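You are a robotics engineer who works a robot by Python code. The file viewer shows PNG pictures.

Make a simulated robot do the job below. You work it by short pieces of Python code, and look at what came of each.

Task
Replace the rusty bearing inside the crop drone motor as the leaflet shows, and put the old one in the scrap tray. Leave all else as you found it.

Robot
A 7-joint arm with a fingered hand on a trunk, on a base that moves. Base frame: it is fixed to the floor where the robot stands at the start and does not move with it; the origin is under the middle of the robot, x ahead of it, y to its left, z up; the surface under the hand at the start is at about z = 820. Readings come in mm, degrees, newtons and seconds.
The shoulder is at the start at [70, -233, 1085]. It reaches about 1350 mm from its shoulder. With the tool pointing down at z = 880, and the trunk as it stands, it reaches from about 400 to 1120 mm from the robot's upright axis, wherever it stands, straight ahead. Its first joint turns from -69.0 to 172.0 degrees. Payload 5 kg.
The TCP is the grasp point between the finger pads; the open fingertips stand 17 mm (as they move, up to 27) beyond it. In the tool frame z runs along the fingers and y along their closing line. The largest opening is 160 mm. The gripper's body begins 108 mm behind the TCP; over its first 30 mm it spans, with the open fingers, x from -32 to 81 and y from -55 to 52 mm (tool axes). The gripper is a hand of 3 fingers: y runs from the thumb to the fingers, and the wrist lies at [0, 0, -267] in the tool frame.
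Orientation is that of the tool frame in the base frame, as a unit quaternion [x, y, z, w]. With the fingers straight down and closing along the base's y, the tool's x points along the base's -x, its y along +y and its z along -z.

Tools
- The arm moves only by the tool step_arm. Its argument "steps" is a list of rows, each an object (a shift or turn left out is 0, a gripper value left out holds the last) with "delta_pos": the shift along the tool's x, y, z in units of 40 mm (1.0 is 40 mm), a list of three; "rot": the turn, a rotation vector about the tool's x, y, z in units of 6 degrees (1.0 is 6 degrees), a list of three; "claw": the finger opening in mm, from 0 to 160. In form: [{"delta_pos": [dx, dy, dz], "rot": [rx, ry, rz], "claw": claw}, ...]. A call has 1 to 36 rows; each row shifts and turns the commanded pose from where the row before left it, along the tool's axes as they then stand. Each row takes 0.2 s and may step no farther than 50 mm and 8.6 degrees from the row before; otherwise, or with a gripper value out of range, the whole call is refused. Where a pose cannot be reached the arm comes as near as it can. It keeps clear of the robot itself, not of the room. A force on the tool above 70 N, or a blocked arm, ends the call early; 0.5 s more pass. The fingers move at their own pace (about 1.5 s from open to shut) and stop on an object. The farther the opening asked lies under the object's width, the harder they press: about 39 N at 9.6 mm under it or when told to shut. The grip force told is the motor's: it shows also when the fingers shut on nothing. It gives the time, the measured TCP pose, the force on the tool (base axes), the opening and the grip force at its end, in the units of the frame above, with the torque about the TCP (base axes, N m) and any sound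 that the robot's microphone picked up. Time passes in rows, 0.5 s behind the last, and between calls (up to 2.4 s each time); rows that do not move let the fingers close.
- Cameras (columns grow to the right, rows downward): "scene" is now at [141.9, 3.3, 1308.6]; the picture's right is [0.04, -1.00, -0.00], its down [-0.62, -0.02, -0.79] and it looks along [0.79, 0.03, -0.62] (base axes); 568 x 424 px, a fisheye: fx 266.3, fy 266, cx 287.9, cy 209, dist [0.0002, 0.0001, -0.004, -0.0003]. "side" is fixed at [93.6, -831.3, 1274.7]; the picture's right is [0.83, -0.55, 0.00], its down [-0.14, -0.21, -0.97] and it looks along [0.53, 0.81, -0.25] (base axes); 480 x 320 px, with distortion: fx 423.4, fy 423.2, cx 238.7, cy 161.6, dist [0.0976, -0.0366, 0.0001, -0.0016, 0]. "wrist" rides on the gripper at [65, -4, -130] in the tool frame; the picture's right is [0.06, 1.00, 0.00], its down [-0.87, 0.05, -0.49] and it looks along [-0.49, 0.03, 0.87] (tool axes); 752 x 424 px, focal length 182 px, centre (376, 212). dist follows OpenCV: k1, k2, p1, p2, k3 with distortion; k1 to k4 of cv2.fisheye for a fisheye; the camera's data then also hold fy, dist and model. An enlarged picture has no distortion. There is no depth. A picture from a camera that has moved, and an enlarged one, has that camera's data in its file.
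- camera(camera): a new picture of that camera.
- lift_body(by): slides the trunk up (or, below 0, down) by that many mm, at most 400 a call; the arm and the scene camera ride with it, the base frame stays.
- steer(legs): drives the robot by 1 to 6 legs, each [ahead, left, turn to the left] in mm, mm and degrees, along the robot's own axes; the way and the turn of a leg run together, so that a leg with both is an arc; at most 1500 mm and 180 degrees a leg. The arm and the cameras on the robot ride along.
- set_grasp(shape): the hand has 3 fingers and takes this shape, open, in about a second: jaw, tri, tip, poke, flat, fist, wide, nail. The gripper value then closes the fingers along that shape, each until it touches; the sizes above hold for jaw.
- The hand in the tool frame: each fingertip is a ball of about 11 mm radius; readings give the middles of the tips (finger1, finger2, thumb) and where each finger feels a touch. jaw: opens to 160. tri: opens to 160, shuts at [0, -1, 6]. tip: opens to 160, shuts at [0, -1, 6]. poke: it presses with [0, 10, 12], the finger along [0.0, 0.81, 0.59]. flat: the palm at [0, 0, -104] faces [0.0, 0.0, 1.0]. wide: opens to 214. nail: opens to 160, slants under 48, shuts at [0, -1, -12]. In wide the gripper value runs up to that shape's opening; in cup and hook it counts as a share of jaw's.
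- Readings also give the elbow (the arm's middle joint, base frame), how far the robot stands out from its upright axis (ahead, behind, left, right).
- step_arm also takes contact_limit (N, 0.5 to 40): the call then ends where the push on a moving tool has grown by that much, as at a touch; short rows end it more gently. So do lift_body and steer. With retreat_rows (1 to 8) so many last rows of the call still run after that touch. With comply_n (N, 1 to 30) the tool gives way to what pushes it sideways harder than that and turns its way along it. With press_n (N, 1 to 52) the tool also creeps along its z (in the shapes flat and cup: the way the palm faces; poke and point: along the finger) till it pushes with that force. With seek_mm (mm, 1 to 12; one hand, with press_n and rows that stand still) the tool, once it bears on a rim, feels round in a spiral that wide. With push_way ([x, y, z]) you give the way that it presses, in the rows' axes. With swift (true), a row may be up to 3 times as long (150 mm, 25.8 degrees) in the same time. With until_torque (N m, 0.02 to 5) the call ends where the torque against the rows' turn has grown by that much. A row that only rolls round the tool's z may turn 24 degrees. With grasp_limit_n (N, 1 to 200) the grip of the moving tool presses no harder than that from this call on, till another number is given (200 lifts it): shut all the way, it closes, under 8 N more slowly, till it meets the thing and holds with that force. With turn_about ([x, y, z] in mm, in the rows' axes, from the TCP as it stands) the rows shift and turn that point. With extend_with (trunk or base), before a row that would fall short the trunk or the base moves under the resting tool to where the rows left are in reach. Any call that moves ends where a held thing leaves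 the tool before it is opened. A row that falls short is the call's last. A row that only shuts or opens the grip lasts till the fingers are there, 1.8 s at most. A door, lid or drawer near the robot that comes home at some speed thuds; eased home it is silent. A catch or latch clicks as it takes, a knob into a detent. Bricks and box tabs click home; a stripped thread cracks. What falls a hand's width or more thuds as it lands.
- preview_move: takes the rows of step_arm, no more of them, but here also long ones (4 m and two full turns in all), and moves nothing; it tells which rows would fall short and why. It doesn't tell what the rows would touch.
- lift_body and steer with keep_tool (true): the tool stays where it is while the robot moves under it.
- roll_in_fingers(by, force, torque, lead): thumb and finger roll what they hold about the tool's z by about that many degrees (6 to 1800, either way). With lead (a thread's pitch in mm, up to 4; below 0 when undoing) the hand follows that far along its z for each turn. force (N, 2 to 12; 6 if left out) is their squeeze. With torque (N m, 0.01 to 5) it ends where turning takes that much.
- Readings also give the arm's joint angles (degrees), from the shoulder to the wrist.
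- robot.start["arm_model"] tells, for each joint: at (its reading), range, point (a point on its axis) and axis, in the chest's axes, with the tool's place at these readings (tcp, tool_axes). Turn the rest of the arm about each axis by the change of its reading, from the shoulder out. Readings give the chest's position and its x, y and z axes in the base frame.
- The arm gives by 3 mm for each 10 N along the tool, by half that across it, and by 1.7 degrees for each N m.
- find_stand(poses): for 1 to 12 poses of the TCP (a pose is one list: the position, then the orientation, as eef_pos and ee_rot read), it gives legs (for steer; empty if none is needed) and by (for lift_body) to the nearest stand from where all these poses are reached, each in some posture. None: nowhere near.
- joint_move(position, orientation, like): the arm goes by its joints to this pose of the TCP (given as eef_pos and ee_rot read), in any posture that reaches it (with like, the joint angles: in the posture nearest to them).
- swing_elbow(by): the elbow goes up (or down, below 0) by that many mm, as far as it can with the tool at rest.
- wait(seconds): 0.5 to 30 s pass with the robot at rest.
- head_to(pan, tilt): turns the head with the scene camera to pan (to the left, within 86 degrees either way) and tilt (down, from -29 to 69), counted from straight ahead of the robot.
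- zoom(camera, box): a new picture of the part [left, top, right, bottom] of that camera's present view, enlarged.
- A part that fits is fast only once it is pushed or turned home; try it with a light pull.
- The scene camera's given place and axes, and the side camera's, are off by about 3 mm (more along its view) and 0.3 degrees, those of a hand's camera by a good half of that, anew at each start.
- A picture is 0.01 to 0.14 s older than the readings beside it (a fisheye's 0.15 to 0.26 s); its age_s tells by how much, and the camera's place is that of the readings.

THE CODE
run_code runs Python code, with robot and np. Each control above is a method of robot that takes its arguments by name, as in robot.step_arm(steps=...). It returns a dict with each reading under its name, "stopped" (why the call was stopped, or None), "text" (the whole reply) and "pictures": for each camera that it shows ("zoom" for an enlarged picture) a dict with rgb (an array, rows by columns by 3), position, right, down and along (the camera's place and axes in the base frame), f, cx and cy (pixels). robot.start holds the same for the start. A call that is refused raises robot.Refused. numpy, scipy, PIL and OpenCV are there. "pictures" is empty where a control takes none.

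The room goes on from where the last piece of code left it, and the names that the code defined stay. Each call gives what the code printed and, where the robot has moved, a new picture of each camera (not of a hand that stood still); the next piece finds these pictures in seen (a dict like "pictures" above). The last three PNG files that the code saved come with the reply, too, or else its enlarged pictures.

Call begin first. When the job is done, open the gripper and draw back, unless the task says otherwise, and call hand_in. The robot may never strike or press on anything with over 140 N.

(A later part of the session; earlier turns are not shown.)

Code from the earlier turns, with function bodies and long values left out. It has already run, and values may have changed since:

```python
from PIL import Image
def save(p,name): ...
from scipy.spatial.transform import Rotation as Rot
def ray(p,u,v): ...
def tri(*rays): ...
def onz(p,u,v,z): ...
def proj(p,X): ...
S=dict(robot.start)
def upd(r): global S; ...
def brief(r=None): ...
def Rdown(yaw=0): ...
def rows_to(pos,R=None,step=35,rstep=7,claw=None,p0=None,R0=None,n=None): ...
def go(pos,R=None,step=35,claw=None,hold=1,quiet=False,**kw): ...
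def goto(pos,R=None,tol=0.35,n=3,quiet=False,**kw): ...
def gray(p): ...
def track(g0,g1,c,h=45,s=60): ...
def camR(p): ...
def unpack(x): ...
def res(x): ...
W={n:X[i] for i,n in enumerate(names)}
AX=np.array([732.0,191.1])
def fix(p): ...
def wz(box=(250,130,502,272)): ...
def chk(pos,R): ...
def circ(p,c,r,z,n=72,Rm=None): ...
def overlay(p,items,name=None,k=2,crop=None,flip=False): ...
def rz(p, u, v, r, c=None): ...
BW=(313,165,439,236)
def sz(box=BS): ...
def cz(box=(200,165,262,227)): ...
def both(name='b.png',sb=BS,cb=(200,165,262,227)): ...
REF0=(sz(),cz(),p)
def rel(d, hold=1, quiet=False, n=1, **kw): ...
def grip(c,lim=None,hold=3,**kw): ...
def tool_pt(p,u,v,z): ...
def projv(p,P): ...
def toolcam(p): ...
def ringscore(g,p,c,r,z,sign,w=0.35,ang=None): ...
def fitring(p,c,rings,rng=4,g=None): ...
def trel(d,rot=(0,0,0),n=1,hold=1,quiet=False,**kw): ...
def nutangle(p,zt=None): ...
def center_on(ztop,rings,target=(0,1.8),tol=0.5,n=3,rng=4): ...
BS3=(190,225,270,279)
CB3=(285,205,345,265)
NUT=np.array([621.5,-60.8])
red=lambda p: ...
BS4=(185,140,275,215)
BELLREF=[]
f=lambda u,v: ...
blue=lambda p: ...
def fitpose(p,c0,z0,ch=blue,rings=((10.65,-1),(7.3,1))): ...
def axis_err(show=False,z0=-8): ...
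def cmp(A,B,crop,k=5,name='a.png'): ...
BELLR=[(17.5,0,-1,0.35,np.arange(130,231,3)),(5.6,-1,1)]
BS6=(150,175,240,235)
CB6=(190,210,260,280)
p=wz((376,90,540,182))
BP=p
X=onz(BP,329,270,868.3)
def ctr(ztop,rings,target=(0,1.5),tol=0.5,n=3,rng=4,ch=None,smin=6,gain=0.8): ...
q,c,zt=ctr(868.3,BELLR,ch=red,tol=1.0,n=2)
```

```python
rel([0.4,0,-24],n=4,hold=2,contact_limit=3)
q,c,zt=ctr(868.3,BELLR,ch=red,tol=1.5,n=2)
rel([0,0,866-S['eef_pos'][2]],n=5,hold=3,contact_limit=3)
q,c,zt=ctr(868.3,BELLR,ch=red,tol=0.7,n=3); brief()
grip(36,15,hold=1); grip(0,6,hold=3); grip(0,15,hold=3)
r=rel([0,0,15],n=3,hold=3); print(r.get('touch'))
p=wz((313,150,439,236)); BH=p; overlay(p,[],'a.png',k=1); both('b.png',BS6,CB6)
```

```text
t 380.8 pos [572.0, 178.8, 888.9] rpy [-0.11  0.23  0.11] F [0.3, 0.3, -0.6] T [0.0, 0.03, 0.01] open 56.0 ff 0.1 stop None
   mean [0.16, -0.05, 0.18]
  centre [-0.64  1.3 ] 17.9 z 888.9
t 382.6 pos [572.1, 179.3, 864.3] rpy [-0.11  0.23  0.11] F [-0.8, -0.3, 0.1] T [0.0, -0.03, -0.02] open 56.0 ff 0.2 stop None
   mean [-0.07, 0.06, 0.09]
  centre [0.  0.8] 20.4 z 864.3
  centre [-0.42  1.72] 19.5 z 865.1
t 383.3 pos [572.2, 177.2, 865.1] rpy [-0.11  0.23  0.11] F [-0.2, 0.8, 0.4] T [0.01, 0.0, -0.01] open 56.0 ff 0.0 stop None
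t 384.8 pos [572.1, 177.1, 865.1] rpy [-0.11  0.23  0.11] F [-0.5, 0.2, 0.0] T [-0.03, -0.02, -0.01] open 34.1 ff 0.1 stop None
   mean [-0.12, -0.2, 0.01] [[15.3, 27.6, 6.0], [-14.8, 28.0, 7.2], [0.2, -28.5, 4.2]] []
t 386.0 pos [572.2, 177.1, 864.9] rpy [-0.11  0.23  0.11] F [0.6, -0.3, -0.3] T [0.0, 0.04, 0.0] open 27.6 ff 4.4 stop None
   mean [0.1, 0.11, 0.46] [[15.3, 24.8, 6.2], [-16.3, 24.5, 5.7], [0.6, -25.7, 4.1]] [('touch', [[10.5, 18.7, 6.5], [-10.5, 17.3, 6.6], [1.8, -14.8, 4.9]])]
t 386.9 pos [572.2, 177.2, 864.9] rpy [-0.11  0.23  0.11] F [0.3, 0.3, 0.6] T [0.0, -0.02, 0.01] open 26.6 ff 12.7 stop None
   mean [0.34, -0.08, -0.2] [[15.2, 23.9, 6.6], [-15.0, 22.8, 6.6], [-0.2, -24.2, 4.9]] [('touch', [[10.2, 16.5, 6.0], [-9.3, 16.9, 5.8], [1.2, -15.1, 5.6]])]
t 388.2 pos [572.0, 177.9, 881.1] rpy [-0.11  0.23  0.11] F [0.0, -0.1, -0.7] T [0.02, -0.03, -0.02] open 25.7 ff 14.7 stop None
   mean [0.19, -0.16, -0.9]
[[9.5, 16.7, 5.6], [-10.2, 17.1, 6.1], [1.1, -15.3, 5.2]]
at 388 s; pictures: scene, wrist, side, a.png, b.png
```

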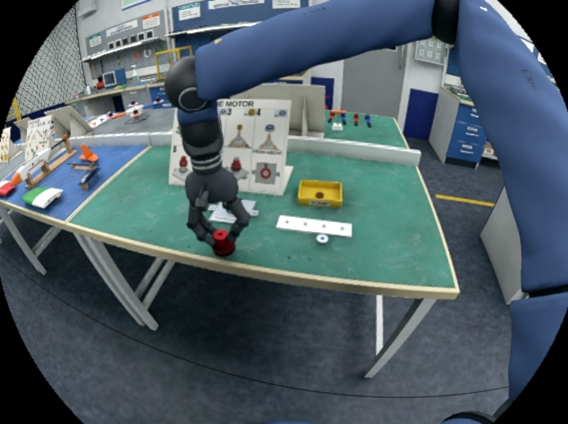

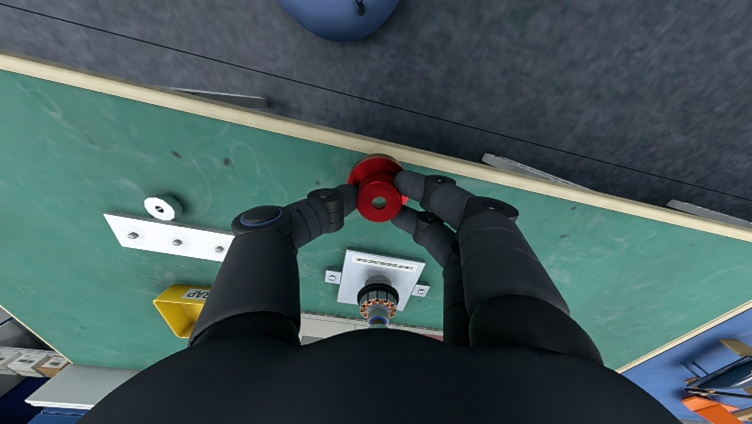

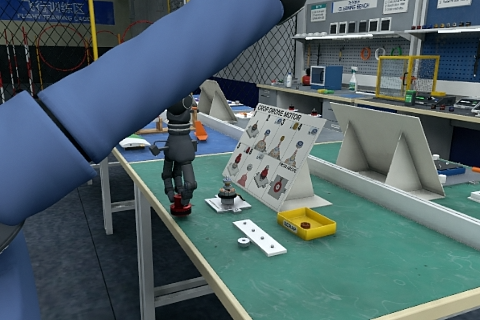

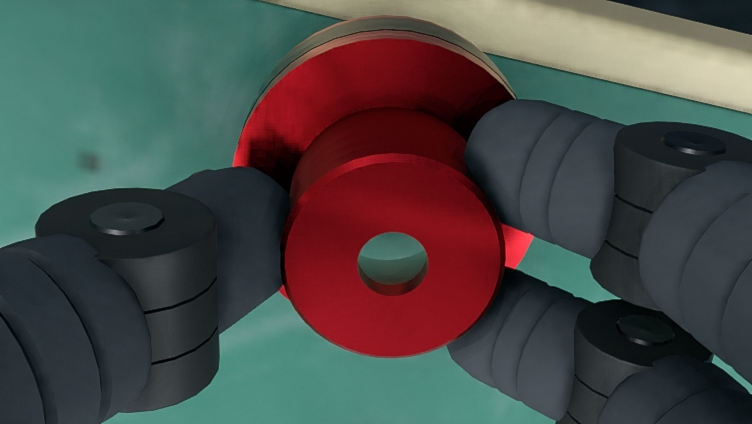

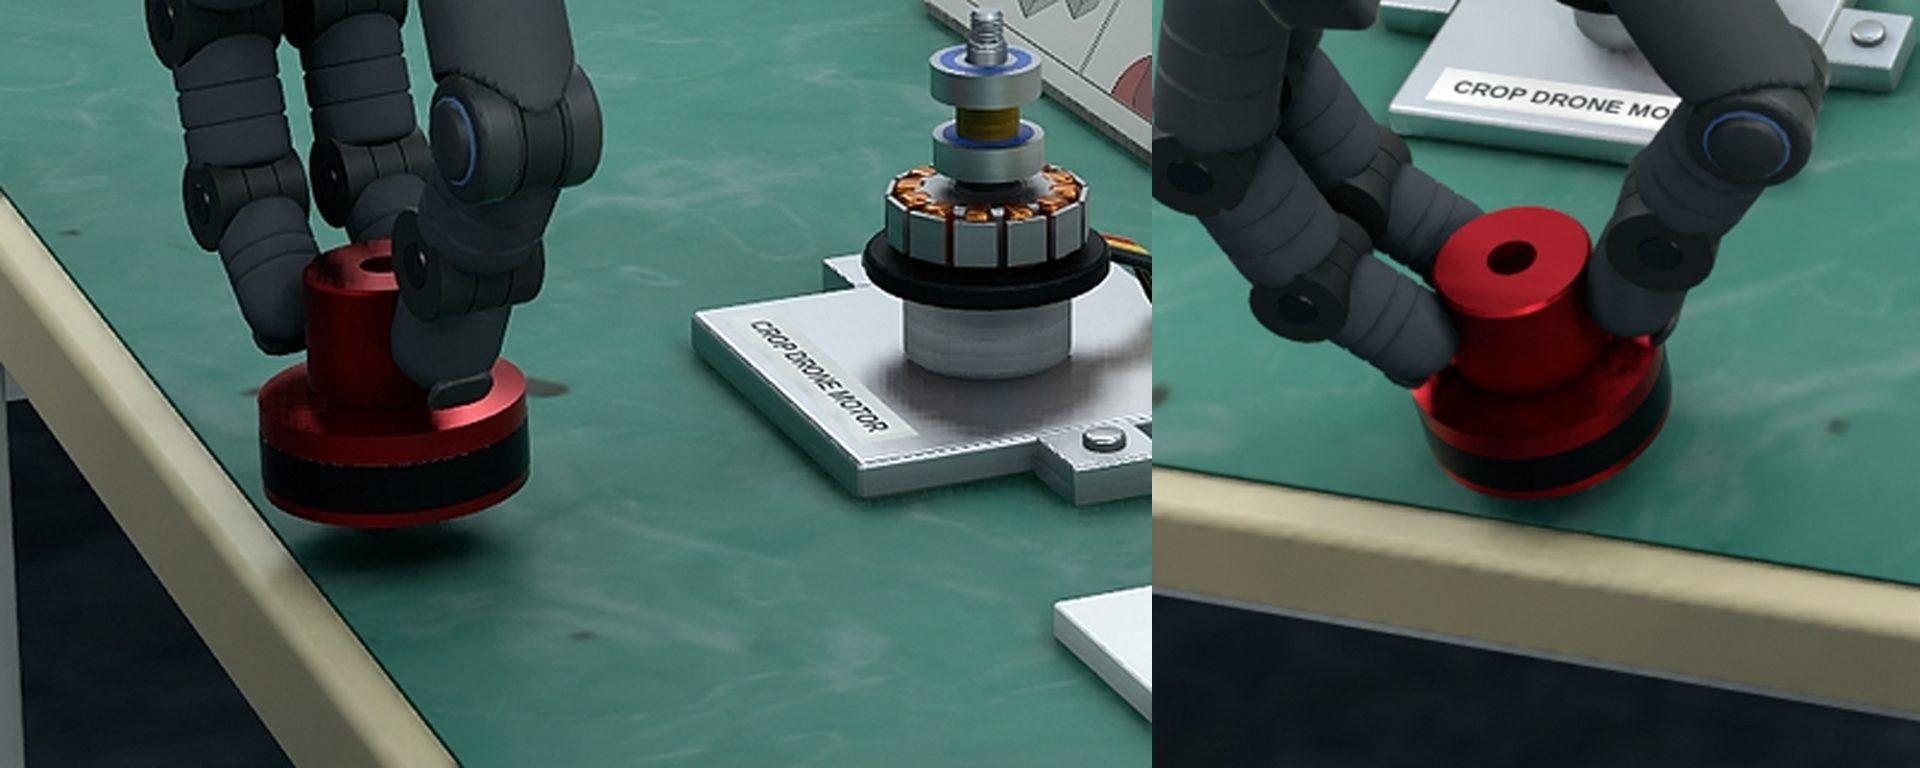

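```python
go([600,180,982],Rdown(0),step=15,hold=0,quiet=True)
go([732,189,982],Rdown(0),step=15,hold=4)
def bellpose(p,zt):
    q=toolcam(p); g=red(p)
    c,s=fitring(q,(0,1.5),[(17.5,zt,-1,0.35,np.arange(150,211,3)),(5.6,zt-1,1)],g=g)
    c2,s2=fitring(q,c,[(28.4,zt+28,-1,0.35,np.arange(-50,71,2))],g=g)
    return c,c2,np.degrees((c2-c)/28),round(s,1),round(s2,1)
BB=(313,130,439,236)
p=wz(BB)
print('ref',bellpose(BELLREF[-1][3],-2.3)); x=bellpose(p,-3.2); print('now',x)
q=toolcam(p)
im=overlay(q,[(x[0],17.5,-3.2),(x[1],28.4,24.8)],k=1)
Image.fromarray(np.vstack([BELLREF[-1][3]['rgb'],im])).save('a.png')
cmp(BELLREF[-1][1],sz(BS4),(160,20,300,280),k=4,name='b.png')
```

```text
t 392.7 pos [730.0, 191.0, 982.5] rpy [ 0.11 -0.11  0.23] F [-0.1, -0.4, -0.4] T [0.01, 0.0, -0.01] open 25.6 ff 15.3 stop None
ref (array([0.13, 1.  ]), array([0.16, 0.6 ]), array([ 0.06, -0.82]), np.float64(15.4), np.float64(6.2))
now (array([-0.54,  2.58]), array([-0.52,  2.01]), array([ 0.04, -1.17]), np.float64(15.2), np.float64(5.8))
at 393 s; pictures: scene, wrist, side, a.png, b.png
```

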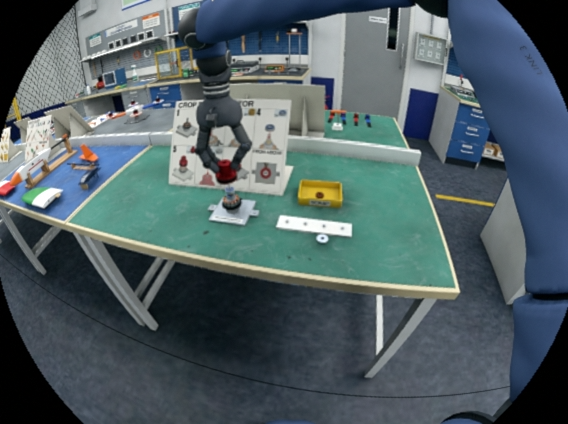

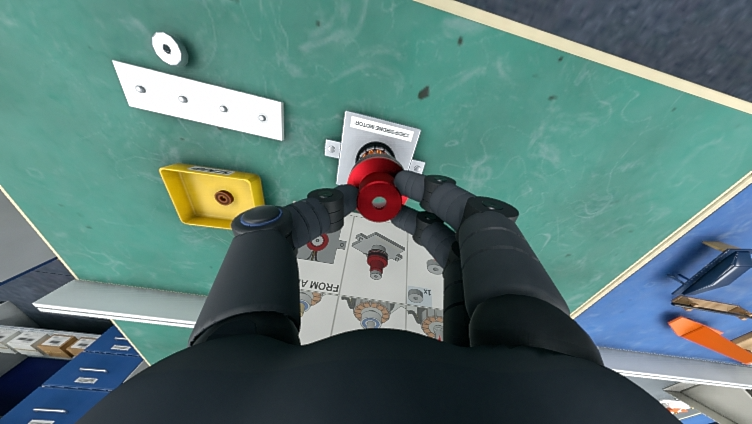

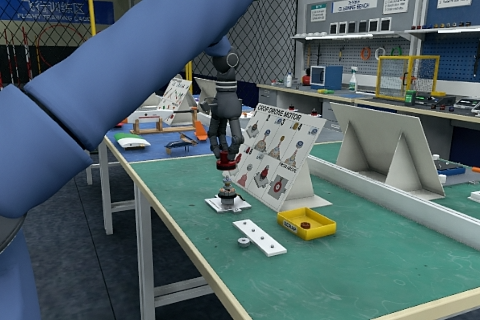

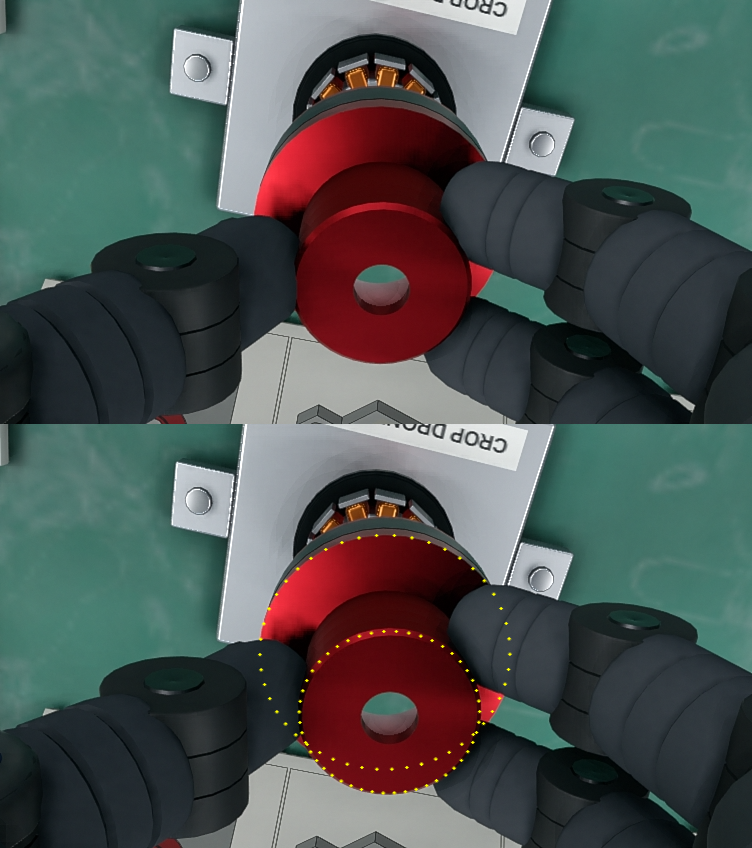

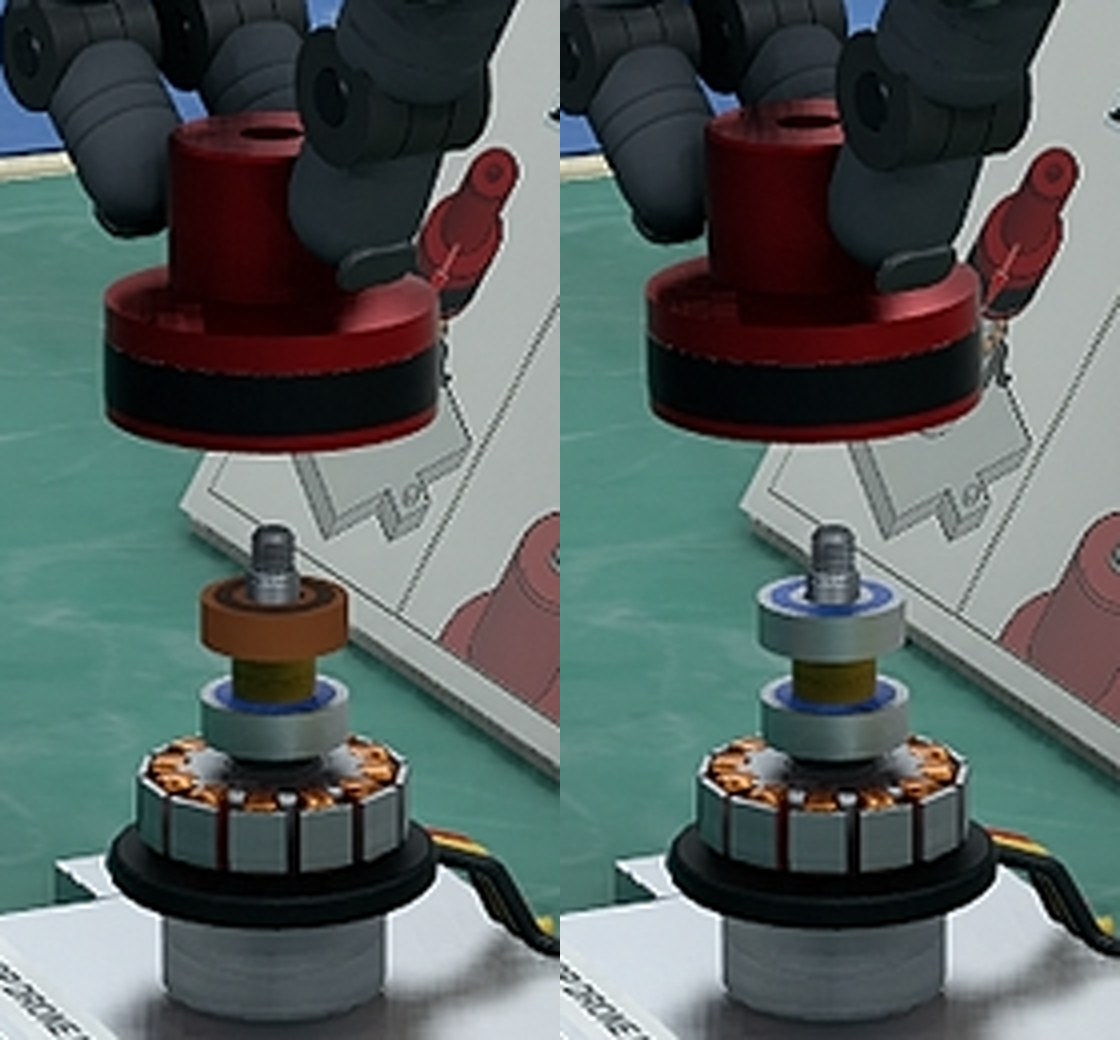

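```python
def axis_tool(p):
    q=toolcam(p); Rt=Rot.from_quat(p['S']['ee_rot']); g0=Rt.inv().apply(W['SR']-np.array(p['S']['eef_pos']))
    c,s=fitring(q,g0[:2],[(4.5,g0[2],-1),(5.6,g0[2]+1.5,1)],rng=5)
    ax=np.array([c[0],c[1],g0[2]])+Rt.inv().apply([AX[0]-W['SR'][0],AX[1]-W['SR'][1],0]); d=Rt.inv().apply([0,0,1])
    return ax,d,s,c,g0[2]
def bell_err(p,zt):
    ax,d,s,c,z=axis_tool(p); b=bellpose(p,zt)
    at=lambda z:(ax+d*(z-ax[2])/d[2])[:2]
    return at(zt)-b[0],at(zt+28)-b[1],round(s,1)
for k in range(5): print(BELLREF[k][0],bell_err(BELLREF[k][3],-2.3))
print('now',bell_err(p,-3.6))
ax,d,s,c,z=axis_tool(p); overlay(toolcam(p),[(c,4.5,z),(c,5.6,z+1.5)],'a.png')
```

```text
[731.8, 189.9, 929.6] (array([-0.27,  0.01]), array([-0.26,  0.33]), np.float64(9.8))
[732.7, 191.0, 943.3] (array([ 0.36, -1.07]), array([ 0.41, -0.81]), np.float64(9.6))
[732.9, 191.5, 956.8] (array([ 0.26, -1.58]), array([ 0.28, -1.32]), np.float64(9.1))
[732.0, 191.4, 970.5] (array([-1.05, -1.47]), array([-0.98, -1.16]), np.float64(8.8))
[732.8, 190.6, 982.2] (array([ 0.45, -1.26]), array([ 0.53, -0.97]), np.float64(8.7))
now (array([-2.39, -3.03]), array([-2.21, -2.51]), np.float64(8.1))
at 393 s; pictures: a.png
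```

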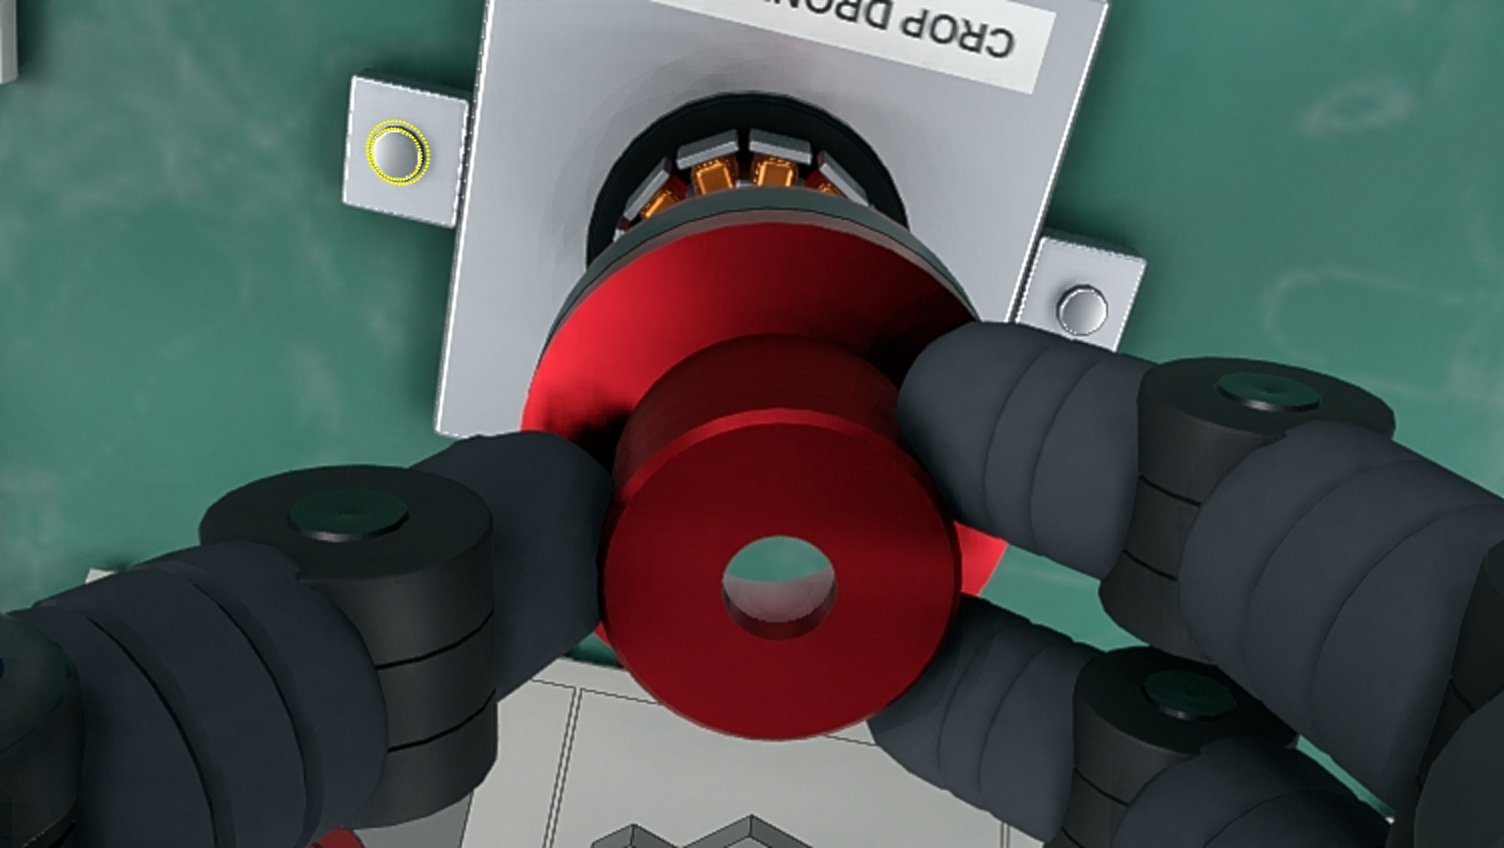

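```python
def bell_step(dz,lim=4,gain=0.8):
    p=wz(BB); e0,e1,s=bell_err(p,-3.6); e=(e0+e1)/2-np.array([0,-0.5]); print('   err',e,s)
    assert s>5
    return trel([gain*e[0],gain*e[1],dz],n=max(1,int(abs(dz)/3)),hold=3,contact_limit=lim)
for dz in [15,15,12,7]:
    r=bell_step(dz)
    if r['stopped']: break
p=wz(BB); print(bell_err(p,-3.6)); save(p,'a.png'); both()
```

```text
err [-2.34 -2.23] 8.2
t 394.5 pos [732.6, 189.4, 967.1] rpy [ 0.11 -0.11  0.34] F [0.3, -0.3, -1.8] T [-0.03, -0.03, 0.01] open 25.6 ff 14.7 stop None
   mean [0.22, -0.08, -0.78]
   err [ 0.46 -0.35] 8.7
t 396.3 pos [731.8, 188.7, 952.4] rpy [ 0.11 -0.11  0.23] F [0.1, 0.8, -0.9] T [-0.01, -0.03, 0.0] open 25.6 ff 14.9 stop None
   mean [0.15, 0.28, -0.96]
   err [-0.91  0.59] 9.1
t 397.9 pos [731.6, 190.4, 940.2] rpy [ 0.11 -0.11  0.23] F [-0.4, 0.0, -0.9] T [-0.01, -0.01, 0.01] open 25.6 ff 14.8 stop None
   mean [-0.08, 0.07, -1.15]
   err [ 0.17 -0.67] 9.7
t 399.1 pos [734.2, 189.6, 933.2] rpy [ 0.11 -0.11  0.34] F [-0.6, 0.0, -0.2] T [0.02, 0.0, 0.02] open 26.3 ff 14.9 stop None
   mean [0.14, 0.32, -0.53]
(array([ 1.64, -0.88]), array([ 1.26, -0.8 ]), np.float64(9.7))
at 399 s; pictures: scene, wrist, side, a.png, b.png
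```

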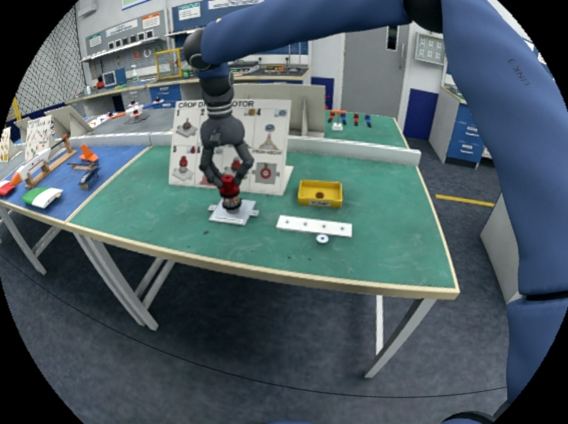

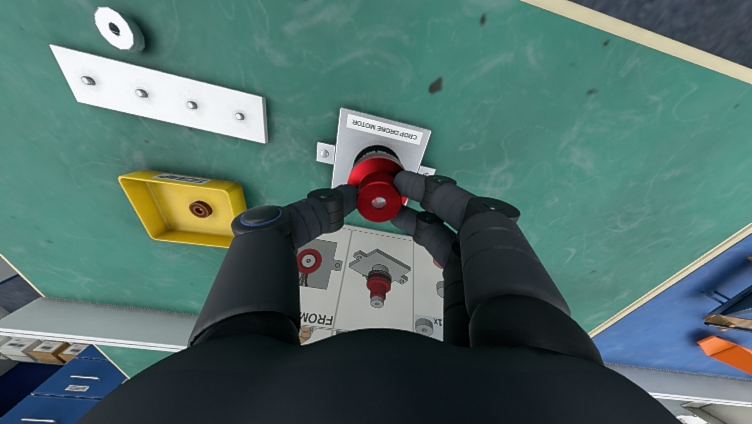

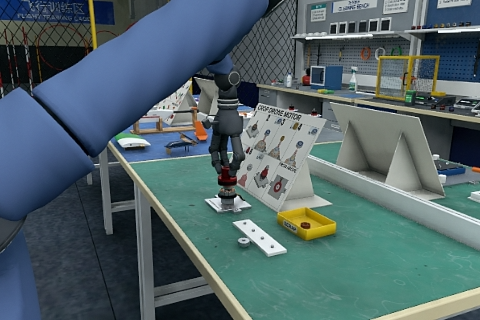

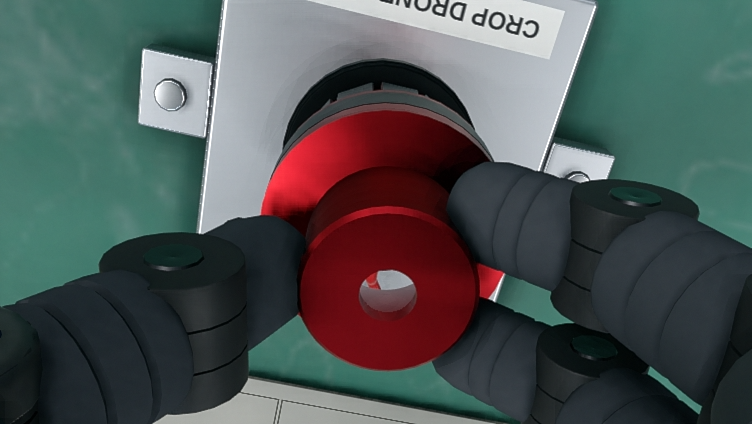

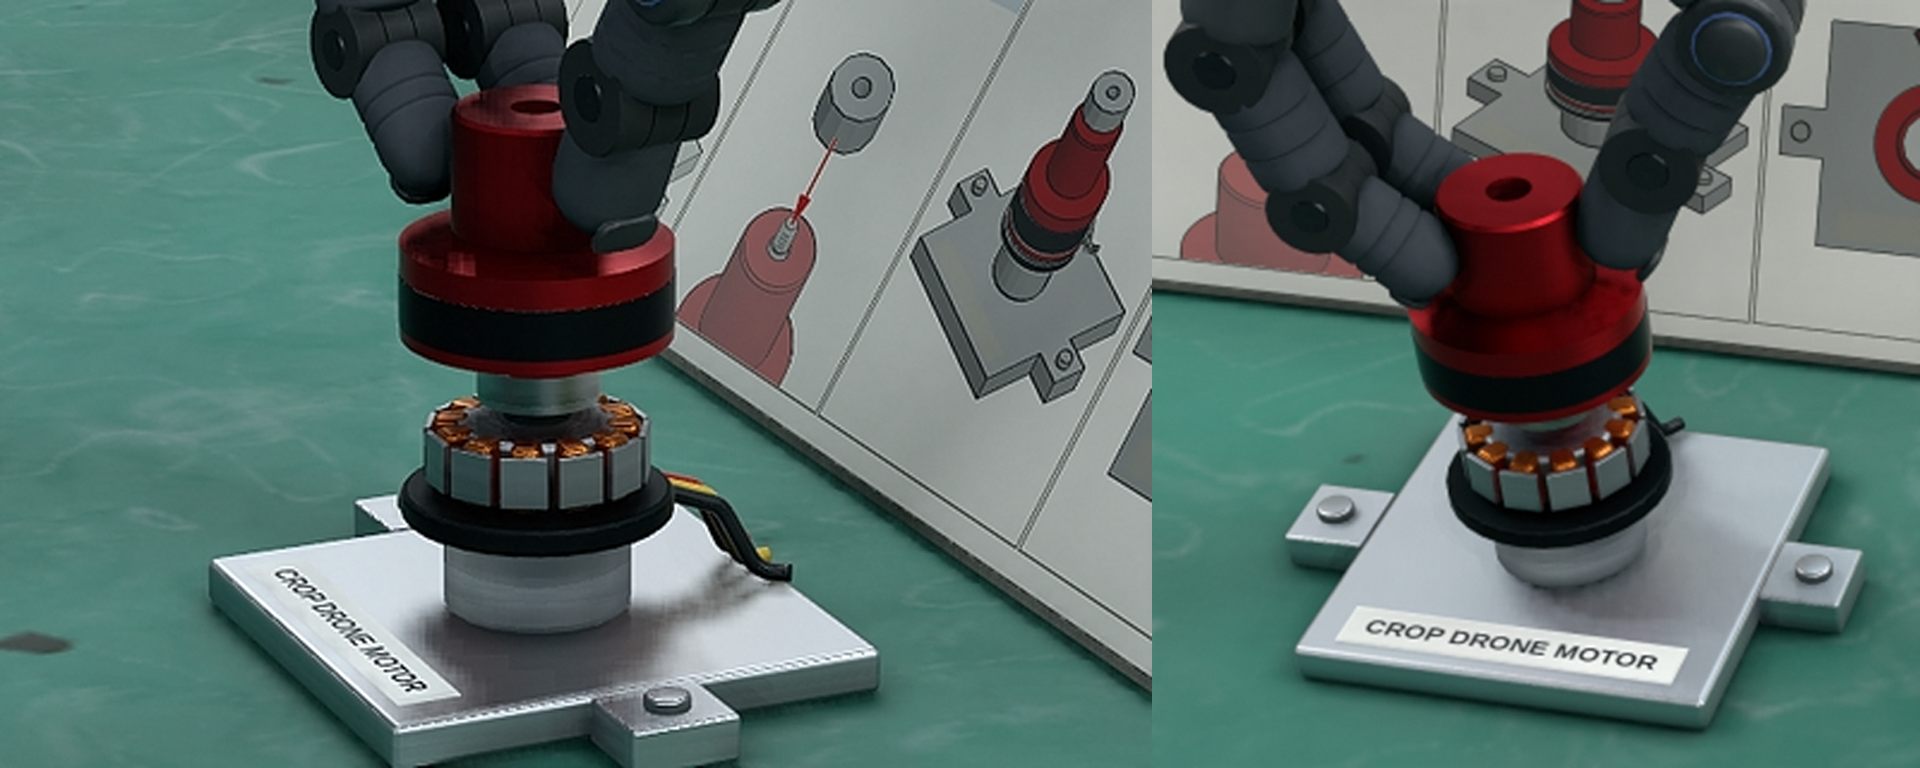

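```python
for dz in [6,6,6,6,4,3,3]:
    r=bell_step(dz,gain=0.5)
    if r['stopped'] or r.get('mean force',[0,0,0])[2]>2.5: break
p=wz(BB); print(bell_err(p,-3.6)); save(p,'a.png'); both()
```

```text
err [ 1.44 -0.34] 9.5
t 400.3 pos [732.4, 190.0, 925.7] rpy [ 0.11 -0.11  0.34] F [-0.2, 0.1, -1.3] T [-0.01, 0.01, -0.04] open 26.6 ff 15.1 stop None
   mean [0.39, -0.16, -1.1]
   err [0.63 0.82] 9.7
t 401.5 pos [731.4, 189.3, 921.3] rpy [ 0.11 -0.11  0.34] F [0.4, 0.7, -0.7] T [-0.01, -0.03, 0.01] open 26.6 ff 15.2 stop None
   mean [0.16, 0.22, -1.18]
   err [-0.51  0.44] 9.8
t 402.9 pos [731.7, 189.1, 913.9] rpy [ 0.11 -0.11  0.34] F [0.4, 0.1, -0.7] T [0.0, -0.02, 0.02] open 26.4 ff 15.6 stop None
   mean [0.01, 0.19, -1.14]
   err [0.37 1.04] 9.4
t 404.1 pos [732.5, 189.1, 910.0] rpy [ 0.11 -0.11  0.23] F [-0.1, 0.3, -2.0] T [-0.02, 0.0, 0.02] open 26.0 ff 15.2 stop None
   mean [0.1, -0.14, -0.95]
   err [-0.31 -0.36] 10.4
t 405.1 pos [732.2, 190.7, 904.5] rpy [ 0.11 -0.11  0.34] F [1.3, -0.1, -0.5] T [-0.01, 0.0, -0.01] open 26.0 ff 14.6 stop None
   mean [0.05, -1.01, -0.78]
   err [ 0.63 -0.2 ] 10.4
t 406.1 pos [732.9, 190.1, 902.6] rpy [ 0.11 -0.11  0.23] F [1.1, -1.1, 0.2] T [-0.02, -0.02, -0.01] open 26.0 ff 15.1 stop None
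   mean [1.22, -1.26, 0.14]
   err [-0.22 -0.38] 11.5
t 407.1 pos [733.0, 190.1, 902.4] rpy [ 0.11 -0.11  0.34] F [0.8, -1.0, 0.1] T [0.02, 0.01, 0.01] open 26.2 ff 14.5 stop stopped in row 3: the force on the tool changed by as much as was asked; the commanded pose now lies on the row's line, as far along as the tool got
   mean [2.0, -2.49, 5.68]
(array([-0.11, -1.13]), array([-0.44, -0.86]), np.float64(10.8))
at 407 s; pictures: scene, wrist, side, a.png, b.png
```

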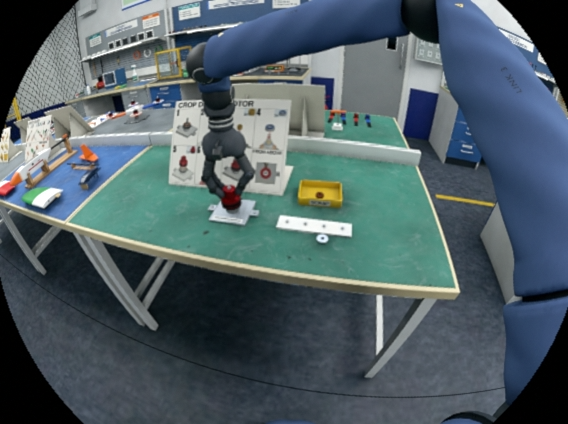

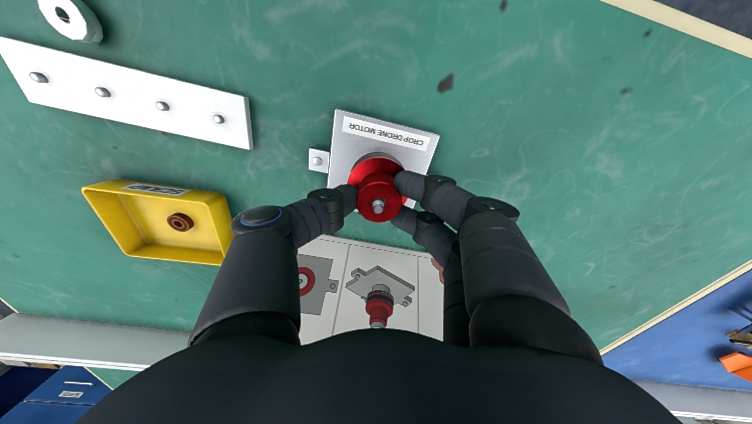

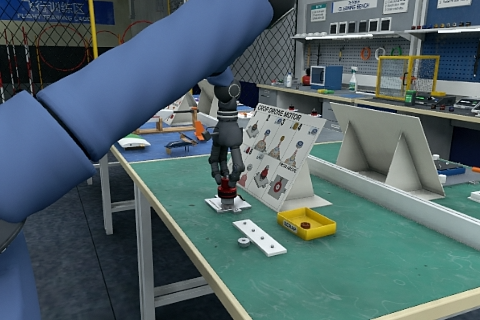

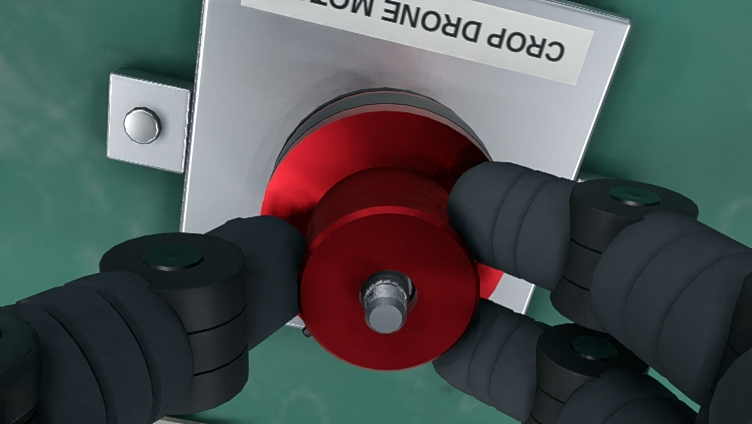

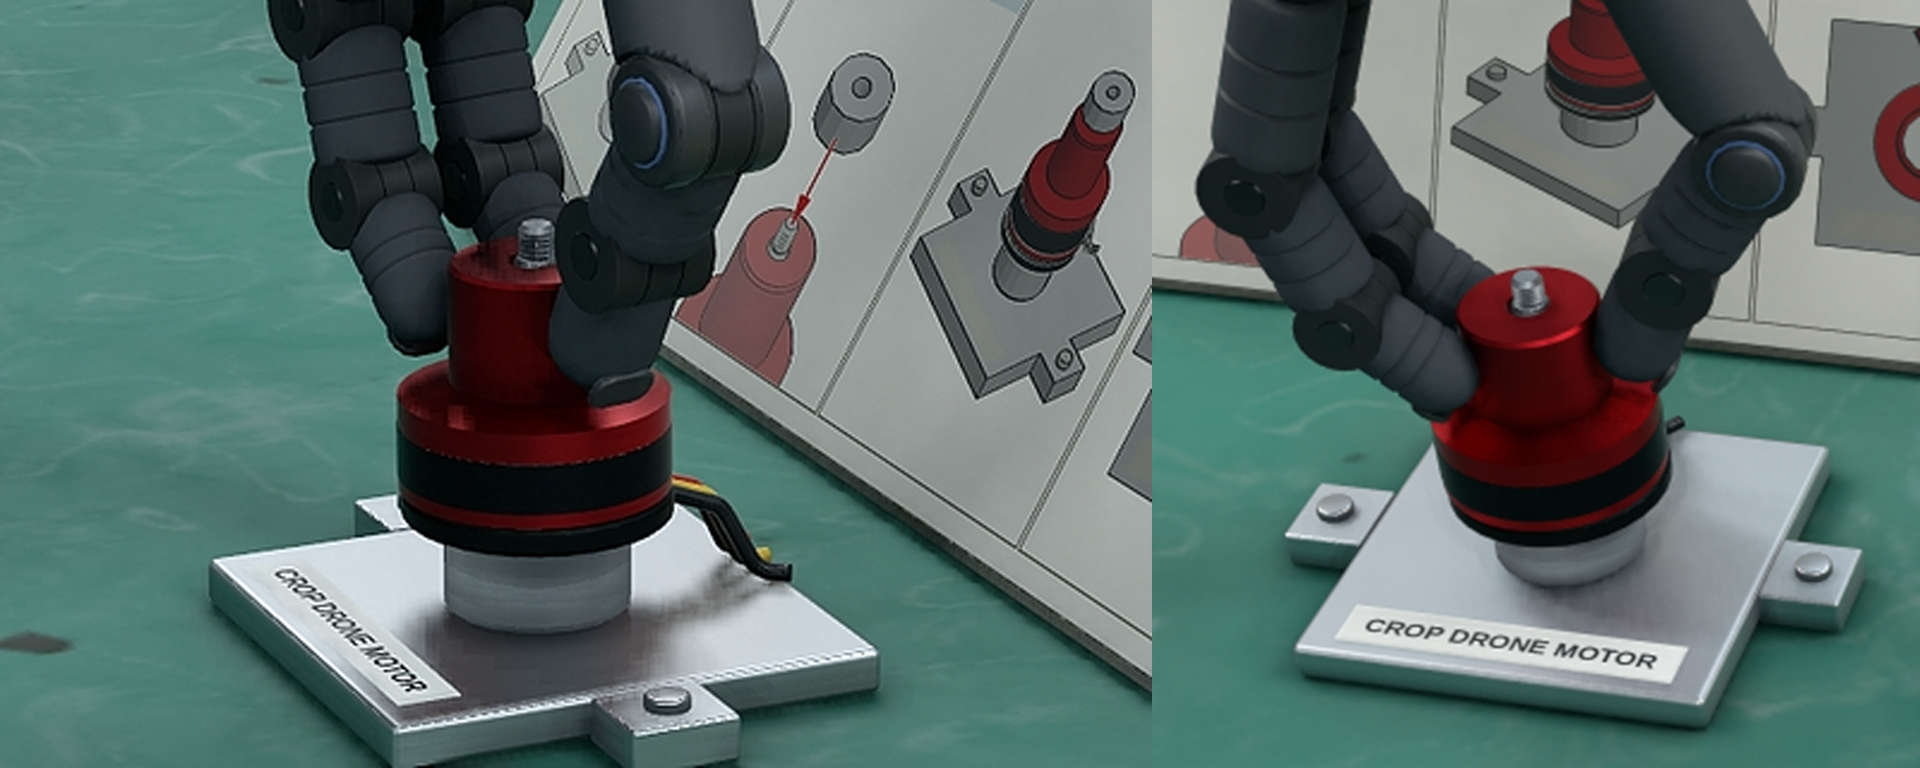

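```python
rel([0.4,-0.5,0],hold=2)
grip(32,hold=1); grip(48,hold=1)
rel([0,0,55],n=5,hold=2)
a=sz(); cmp(REF0[0],a,(155,60,295,240))
go([630,-40,950],Rdown(0),step=25,hold=0,quiet=True)
go([621.5,-62,885],Rdown(0),step=15,claw=38,hold=3)
p=wz((313,140,439,211)); overlay(p,[(NUT,14.5,834.4),(NUT,4.4,834.4)],'b.png',k=1)
```

```text
t 407.8 pos [732.4, 187.7, 900.9] rpy [ 0.11 -0.11  0.34] F [0.2, 0.1, 0.3] T [-0.01, 0.03, -0.02] open 26.2 ff 15.2 stop None
   mean [-1.01, 0.19, 0.79]
t 408.8 pos [732.9, 188.8, 900.0] rpy [ 0.11 -0.11  0.23] F [-0.2, 0.1, 0.6] T [0.04, 0.0, -0.06] open 29.8 ff 0.1 stop None
   mean [-0.19, 0.45, 0.69] [[15.1, 25.7, 6.4], [-14.9, 25.2, 6.9], [0.6, -27.3, 4.6]] []
t 409.8 pos [732.9, 188.9, 900.1] rpy [ 0.11 -0.11  0.34] F [-0.3, 0.5, 0.4] T [-0.01, -0.02, 0.02] open 47.4 ff 0.0 stop None
   mean [-0.1, -0.12, 0.21] [[14.6, 33.9, 7.1], [-14.8, 33.7, 6.6], [-0.9, -35.0, 5.0]] []
t 411.3 pos [731.9, 190.3, 954.5] rpy [ 0.11 -0.11  0.34] F [1.0, -0.3, 0.1] T [-0.01, -0.02, -0.02] open 47.4 ff 0.0 stop None
   mean [-0.14, 0.12, 0.94]
t 415.6 pos [622.0, -60.6, 884.1] rpy [-0.23  0.   -0.34] F [-0.3, -0.2, 0.5] T [0.01, 0.0, 0.0] open 37.5 ff 0.1 stop None
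at 416 s; pictures: scene, wrist, side, a.png, b.png
```

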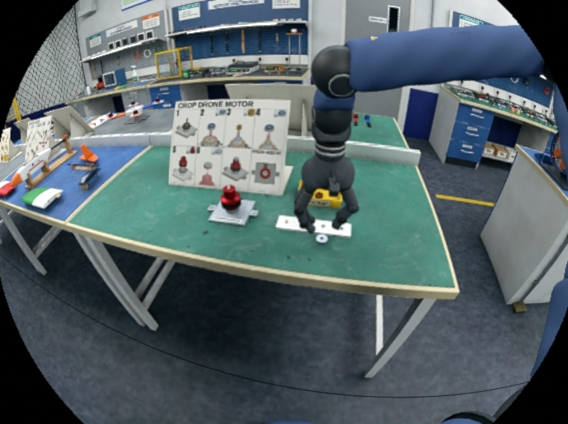

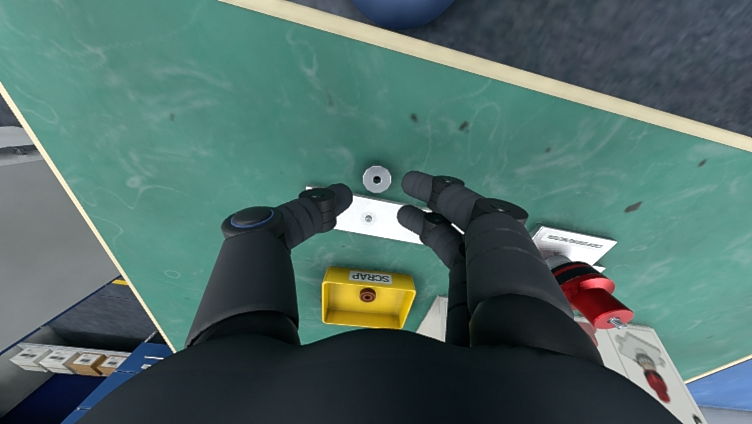

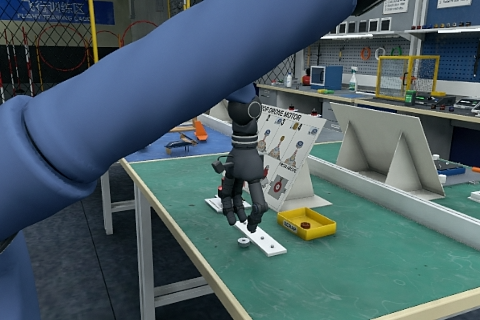

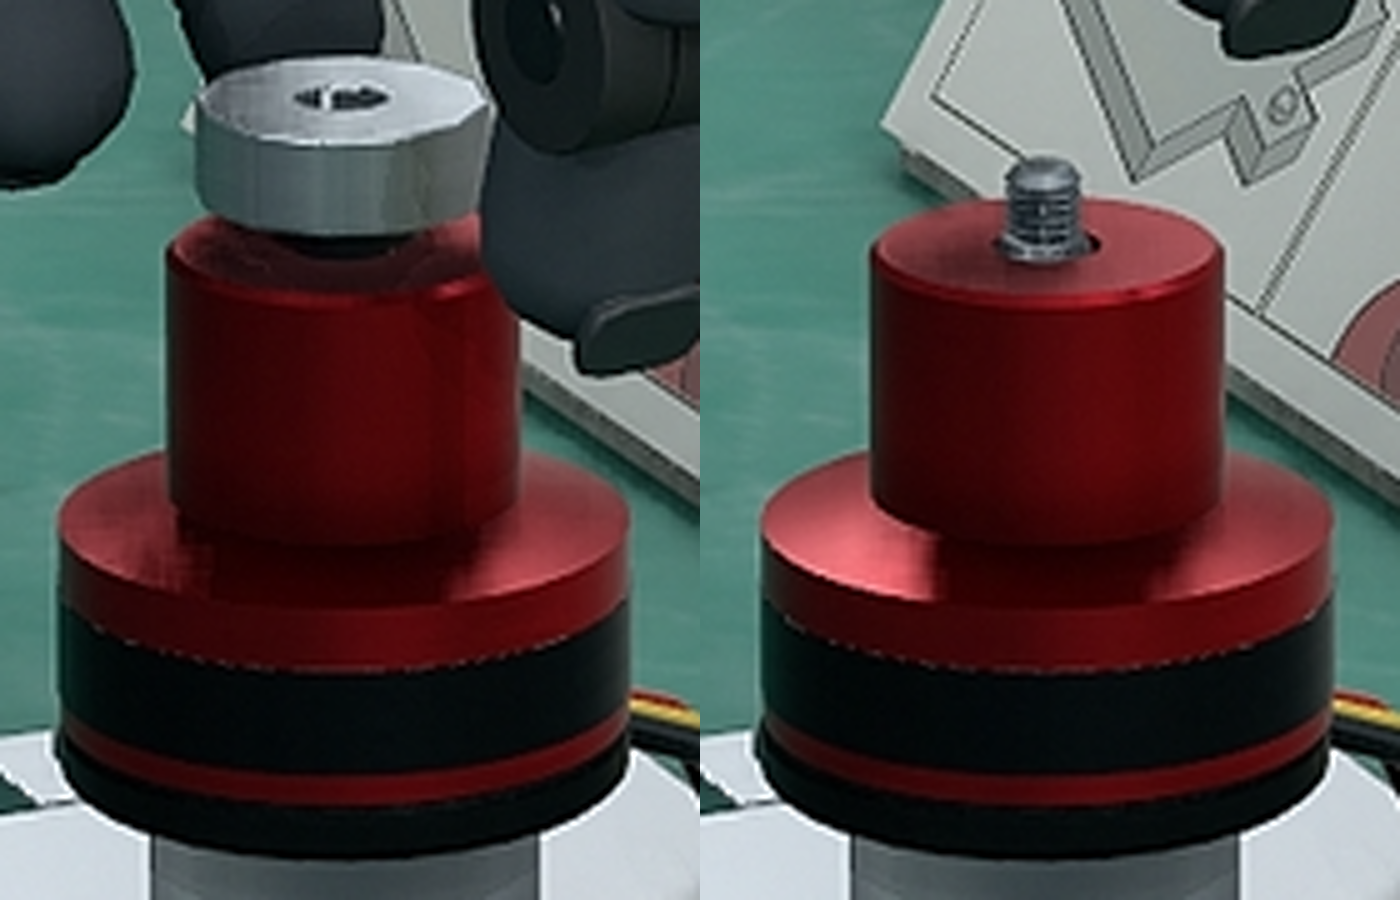

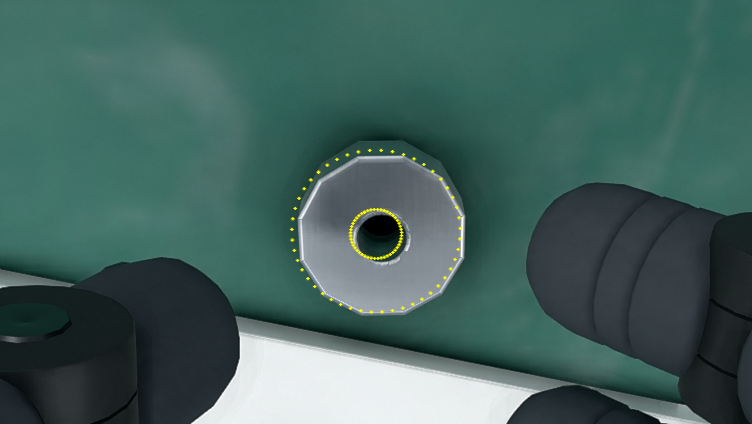

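```python
NR=[(4.4,0,1)]
q,c,zt=ctr(834.4,NR,target=(0,1.0),tol=1.2,n=2)
rel([0,0,848-S['eef_pos'][2]],n=5,hold=2,contact_limit=3)
q,c,zt=ctr(834.4,NR,target=(0,1.0),tol=0.7,n=3)
r=rel([0,0,-13],n=11,hold=1,contact_limit=1.8); print(r.get('touch'))
rel([0,0,0.4],hold=1)
q,c,zt=ctr(834.4,NR,target=(0,1.0),tol=0.7,n=1)
overlay(q,[(c,14.5,zt),(c,4.4,zt)],'a.png',k=1); both('b.png',BS3,CB3)
```

```text
centre [-0.2   1.04] 9.7 z 884.1
t 417.6 pos [621.4, -61.7, 848.6] rpy [-0.23  0.   -0.34] F [0.6, 0.3, 0.8] T [-0.02, 0.04, -0.02] open 37.5 ff 0.1 stop None
   mean [0.08, 0.51, -0.26]
  centre [-0.01  0.93] 9.8 z 848.6
t 420.2 pos [620.9, -60.2, 838.1] rpy [-0.23  0.   -0.34] F [0.0, -0.1, 1.1] T [0.01, 0.0, 0.02] open 37.5 ff 0.1 stop stopped in row 10: the force on the tool changed by as much as was asked; the commanded pose now lies on the row's line, as far along as the tool got
   mean None
[[14.8, 27.3, 19.4], [-15.8, 28.0, 19.5], None]
t 420.6 pos [620.8, -61.4, 840.5] rpy [-0.23  0.   -0.34] F [-0.1, 0.4, 0.2] T [0.01, -0.03, -0.01] open 37.8 ff 0.1 stop None
   mean None
  centre [-0.79  1.22] 10.0 z 840.5
at 421 s; pictures: scene, wrist, side, a.png, b.png
```

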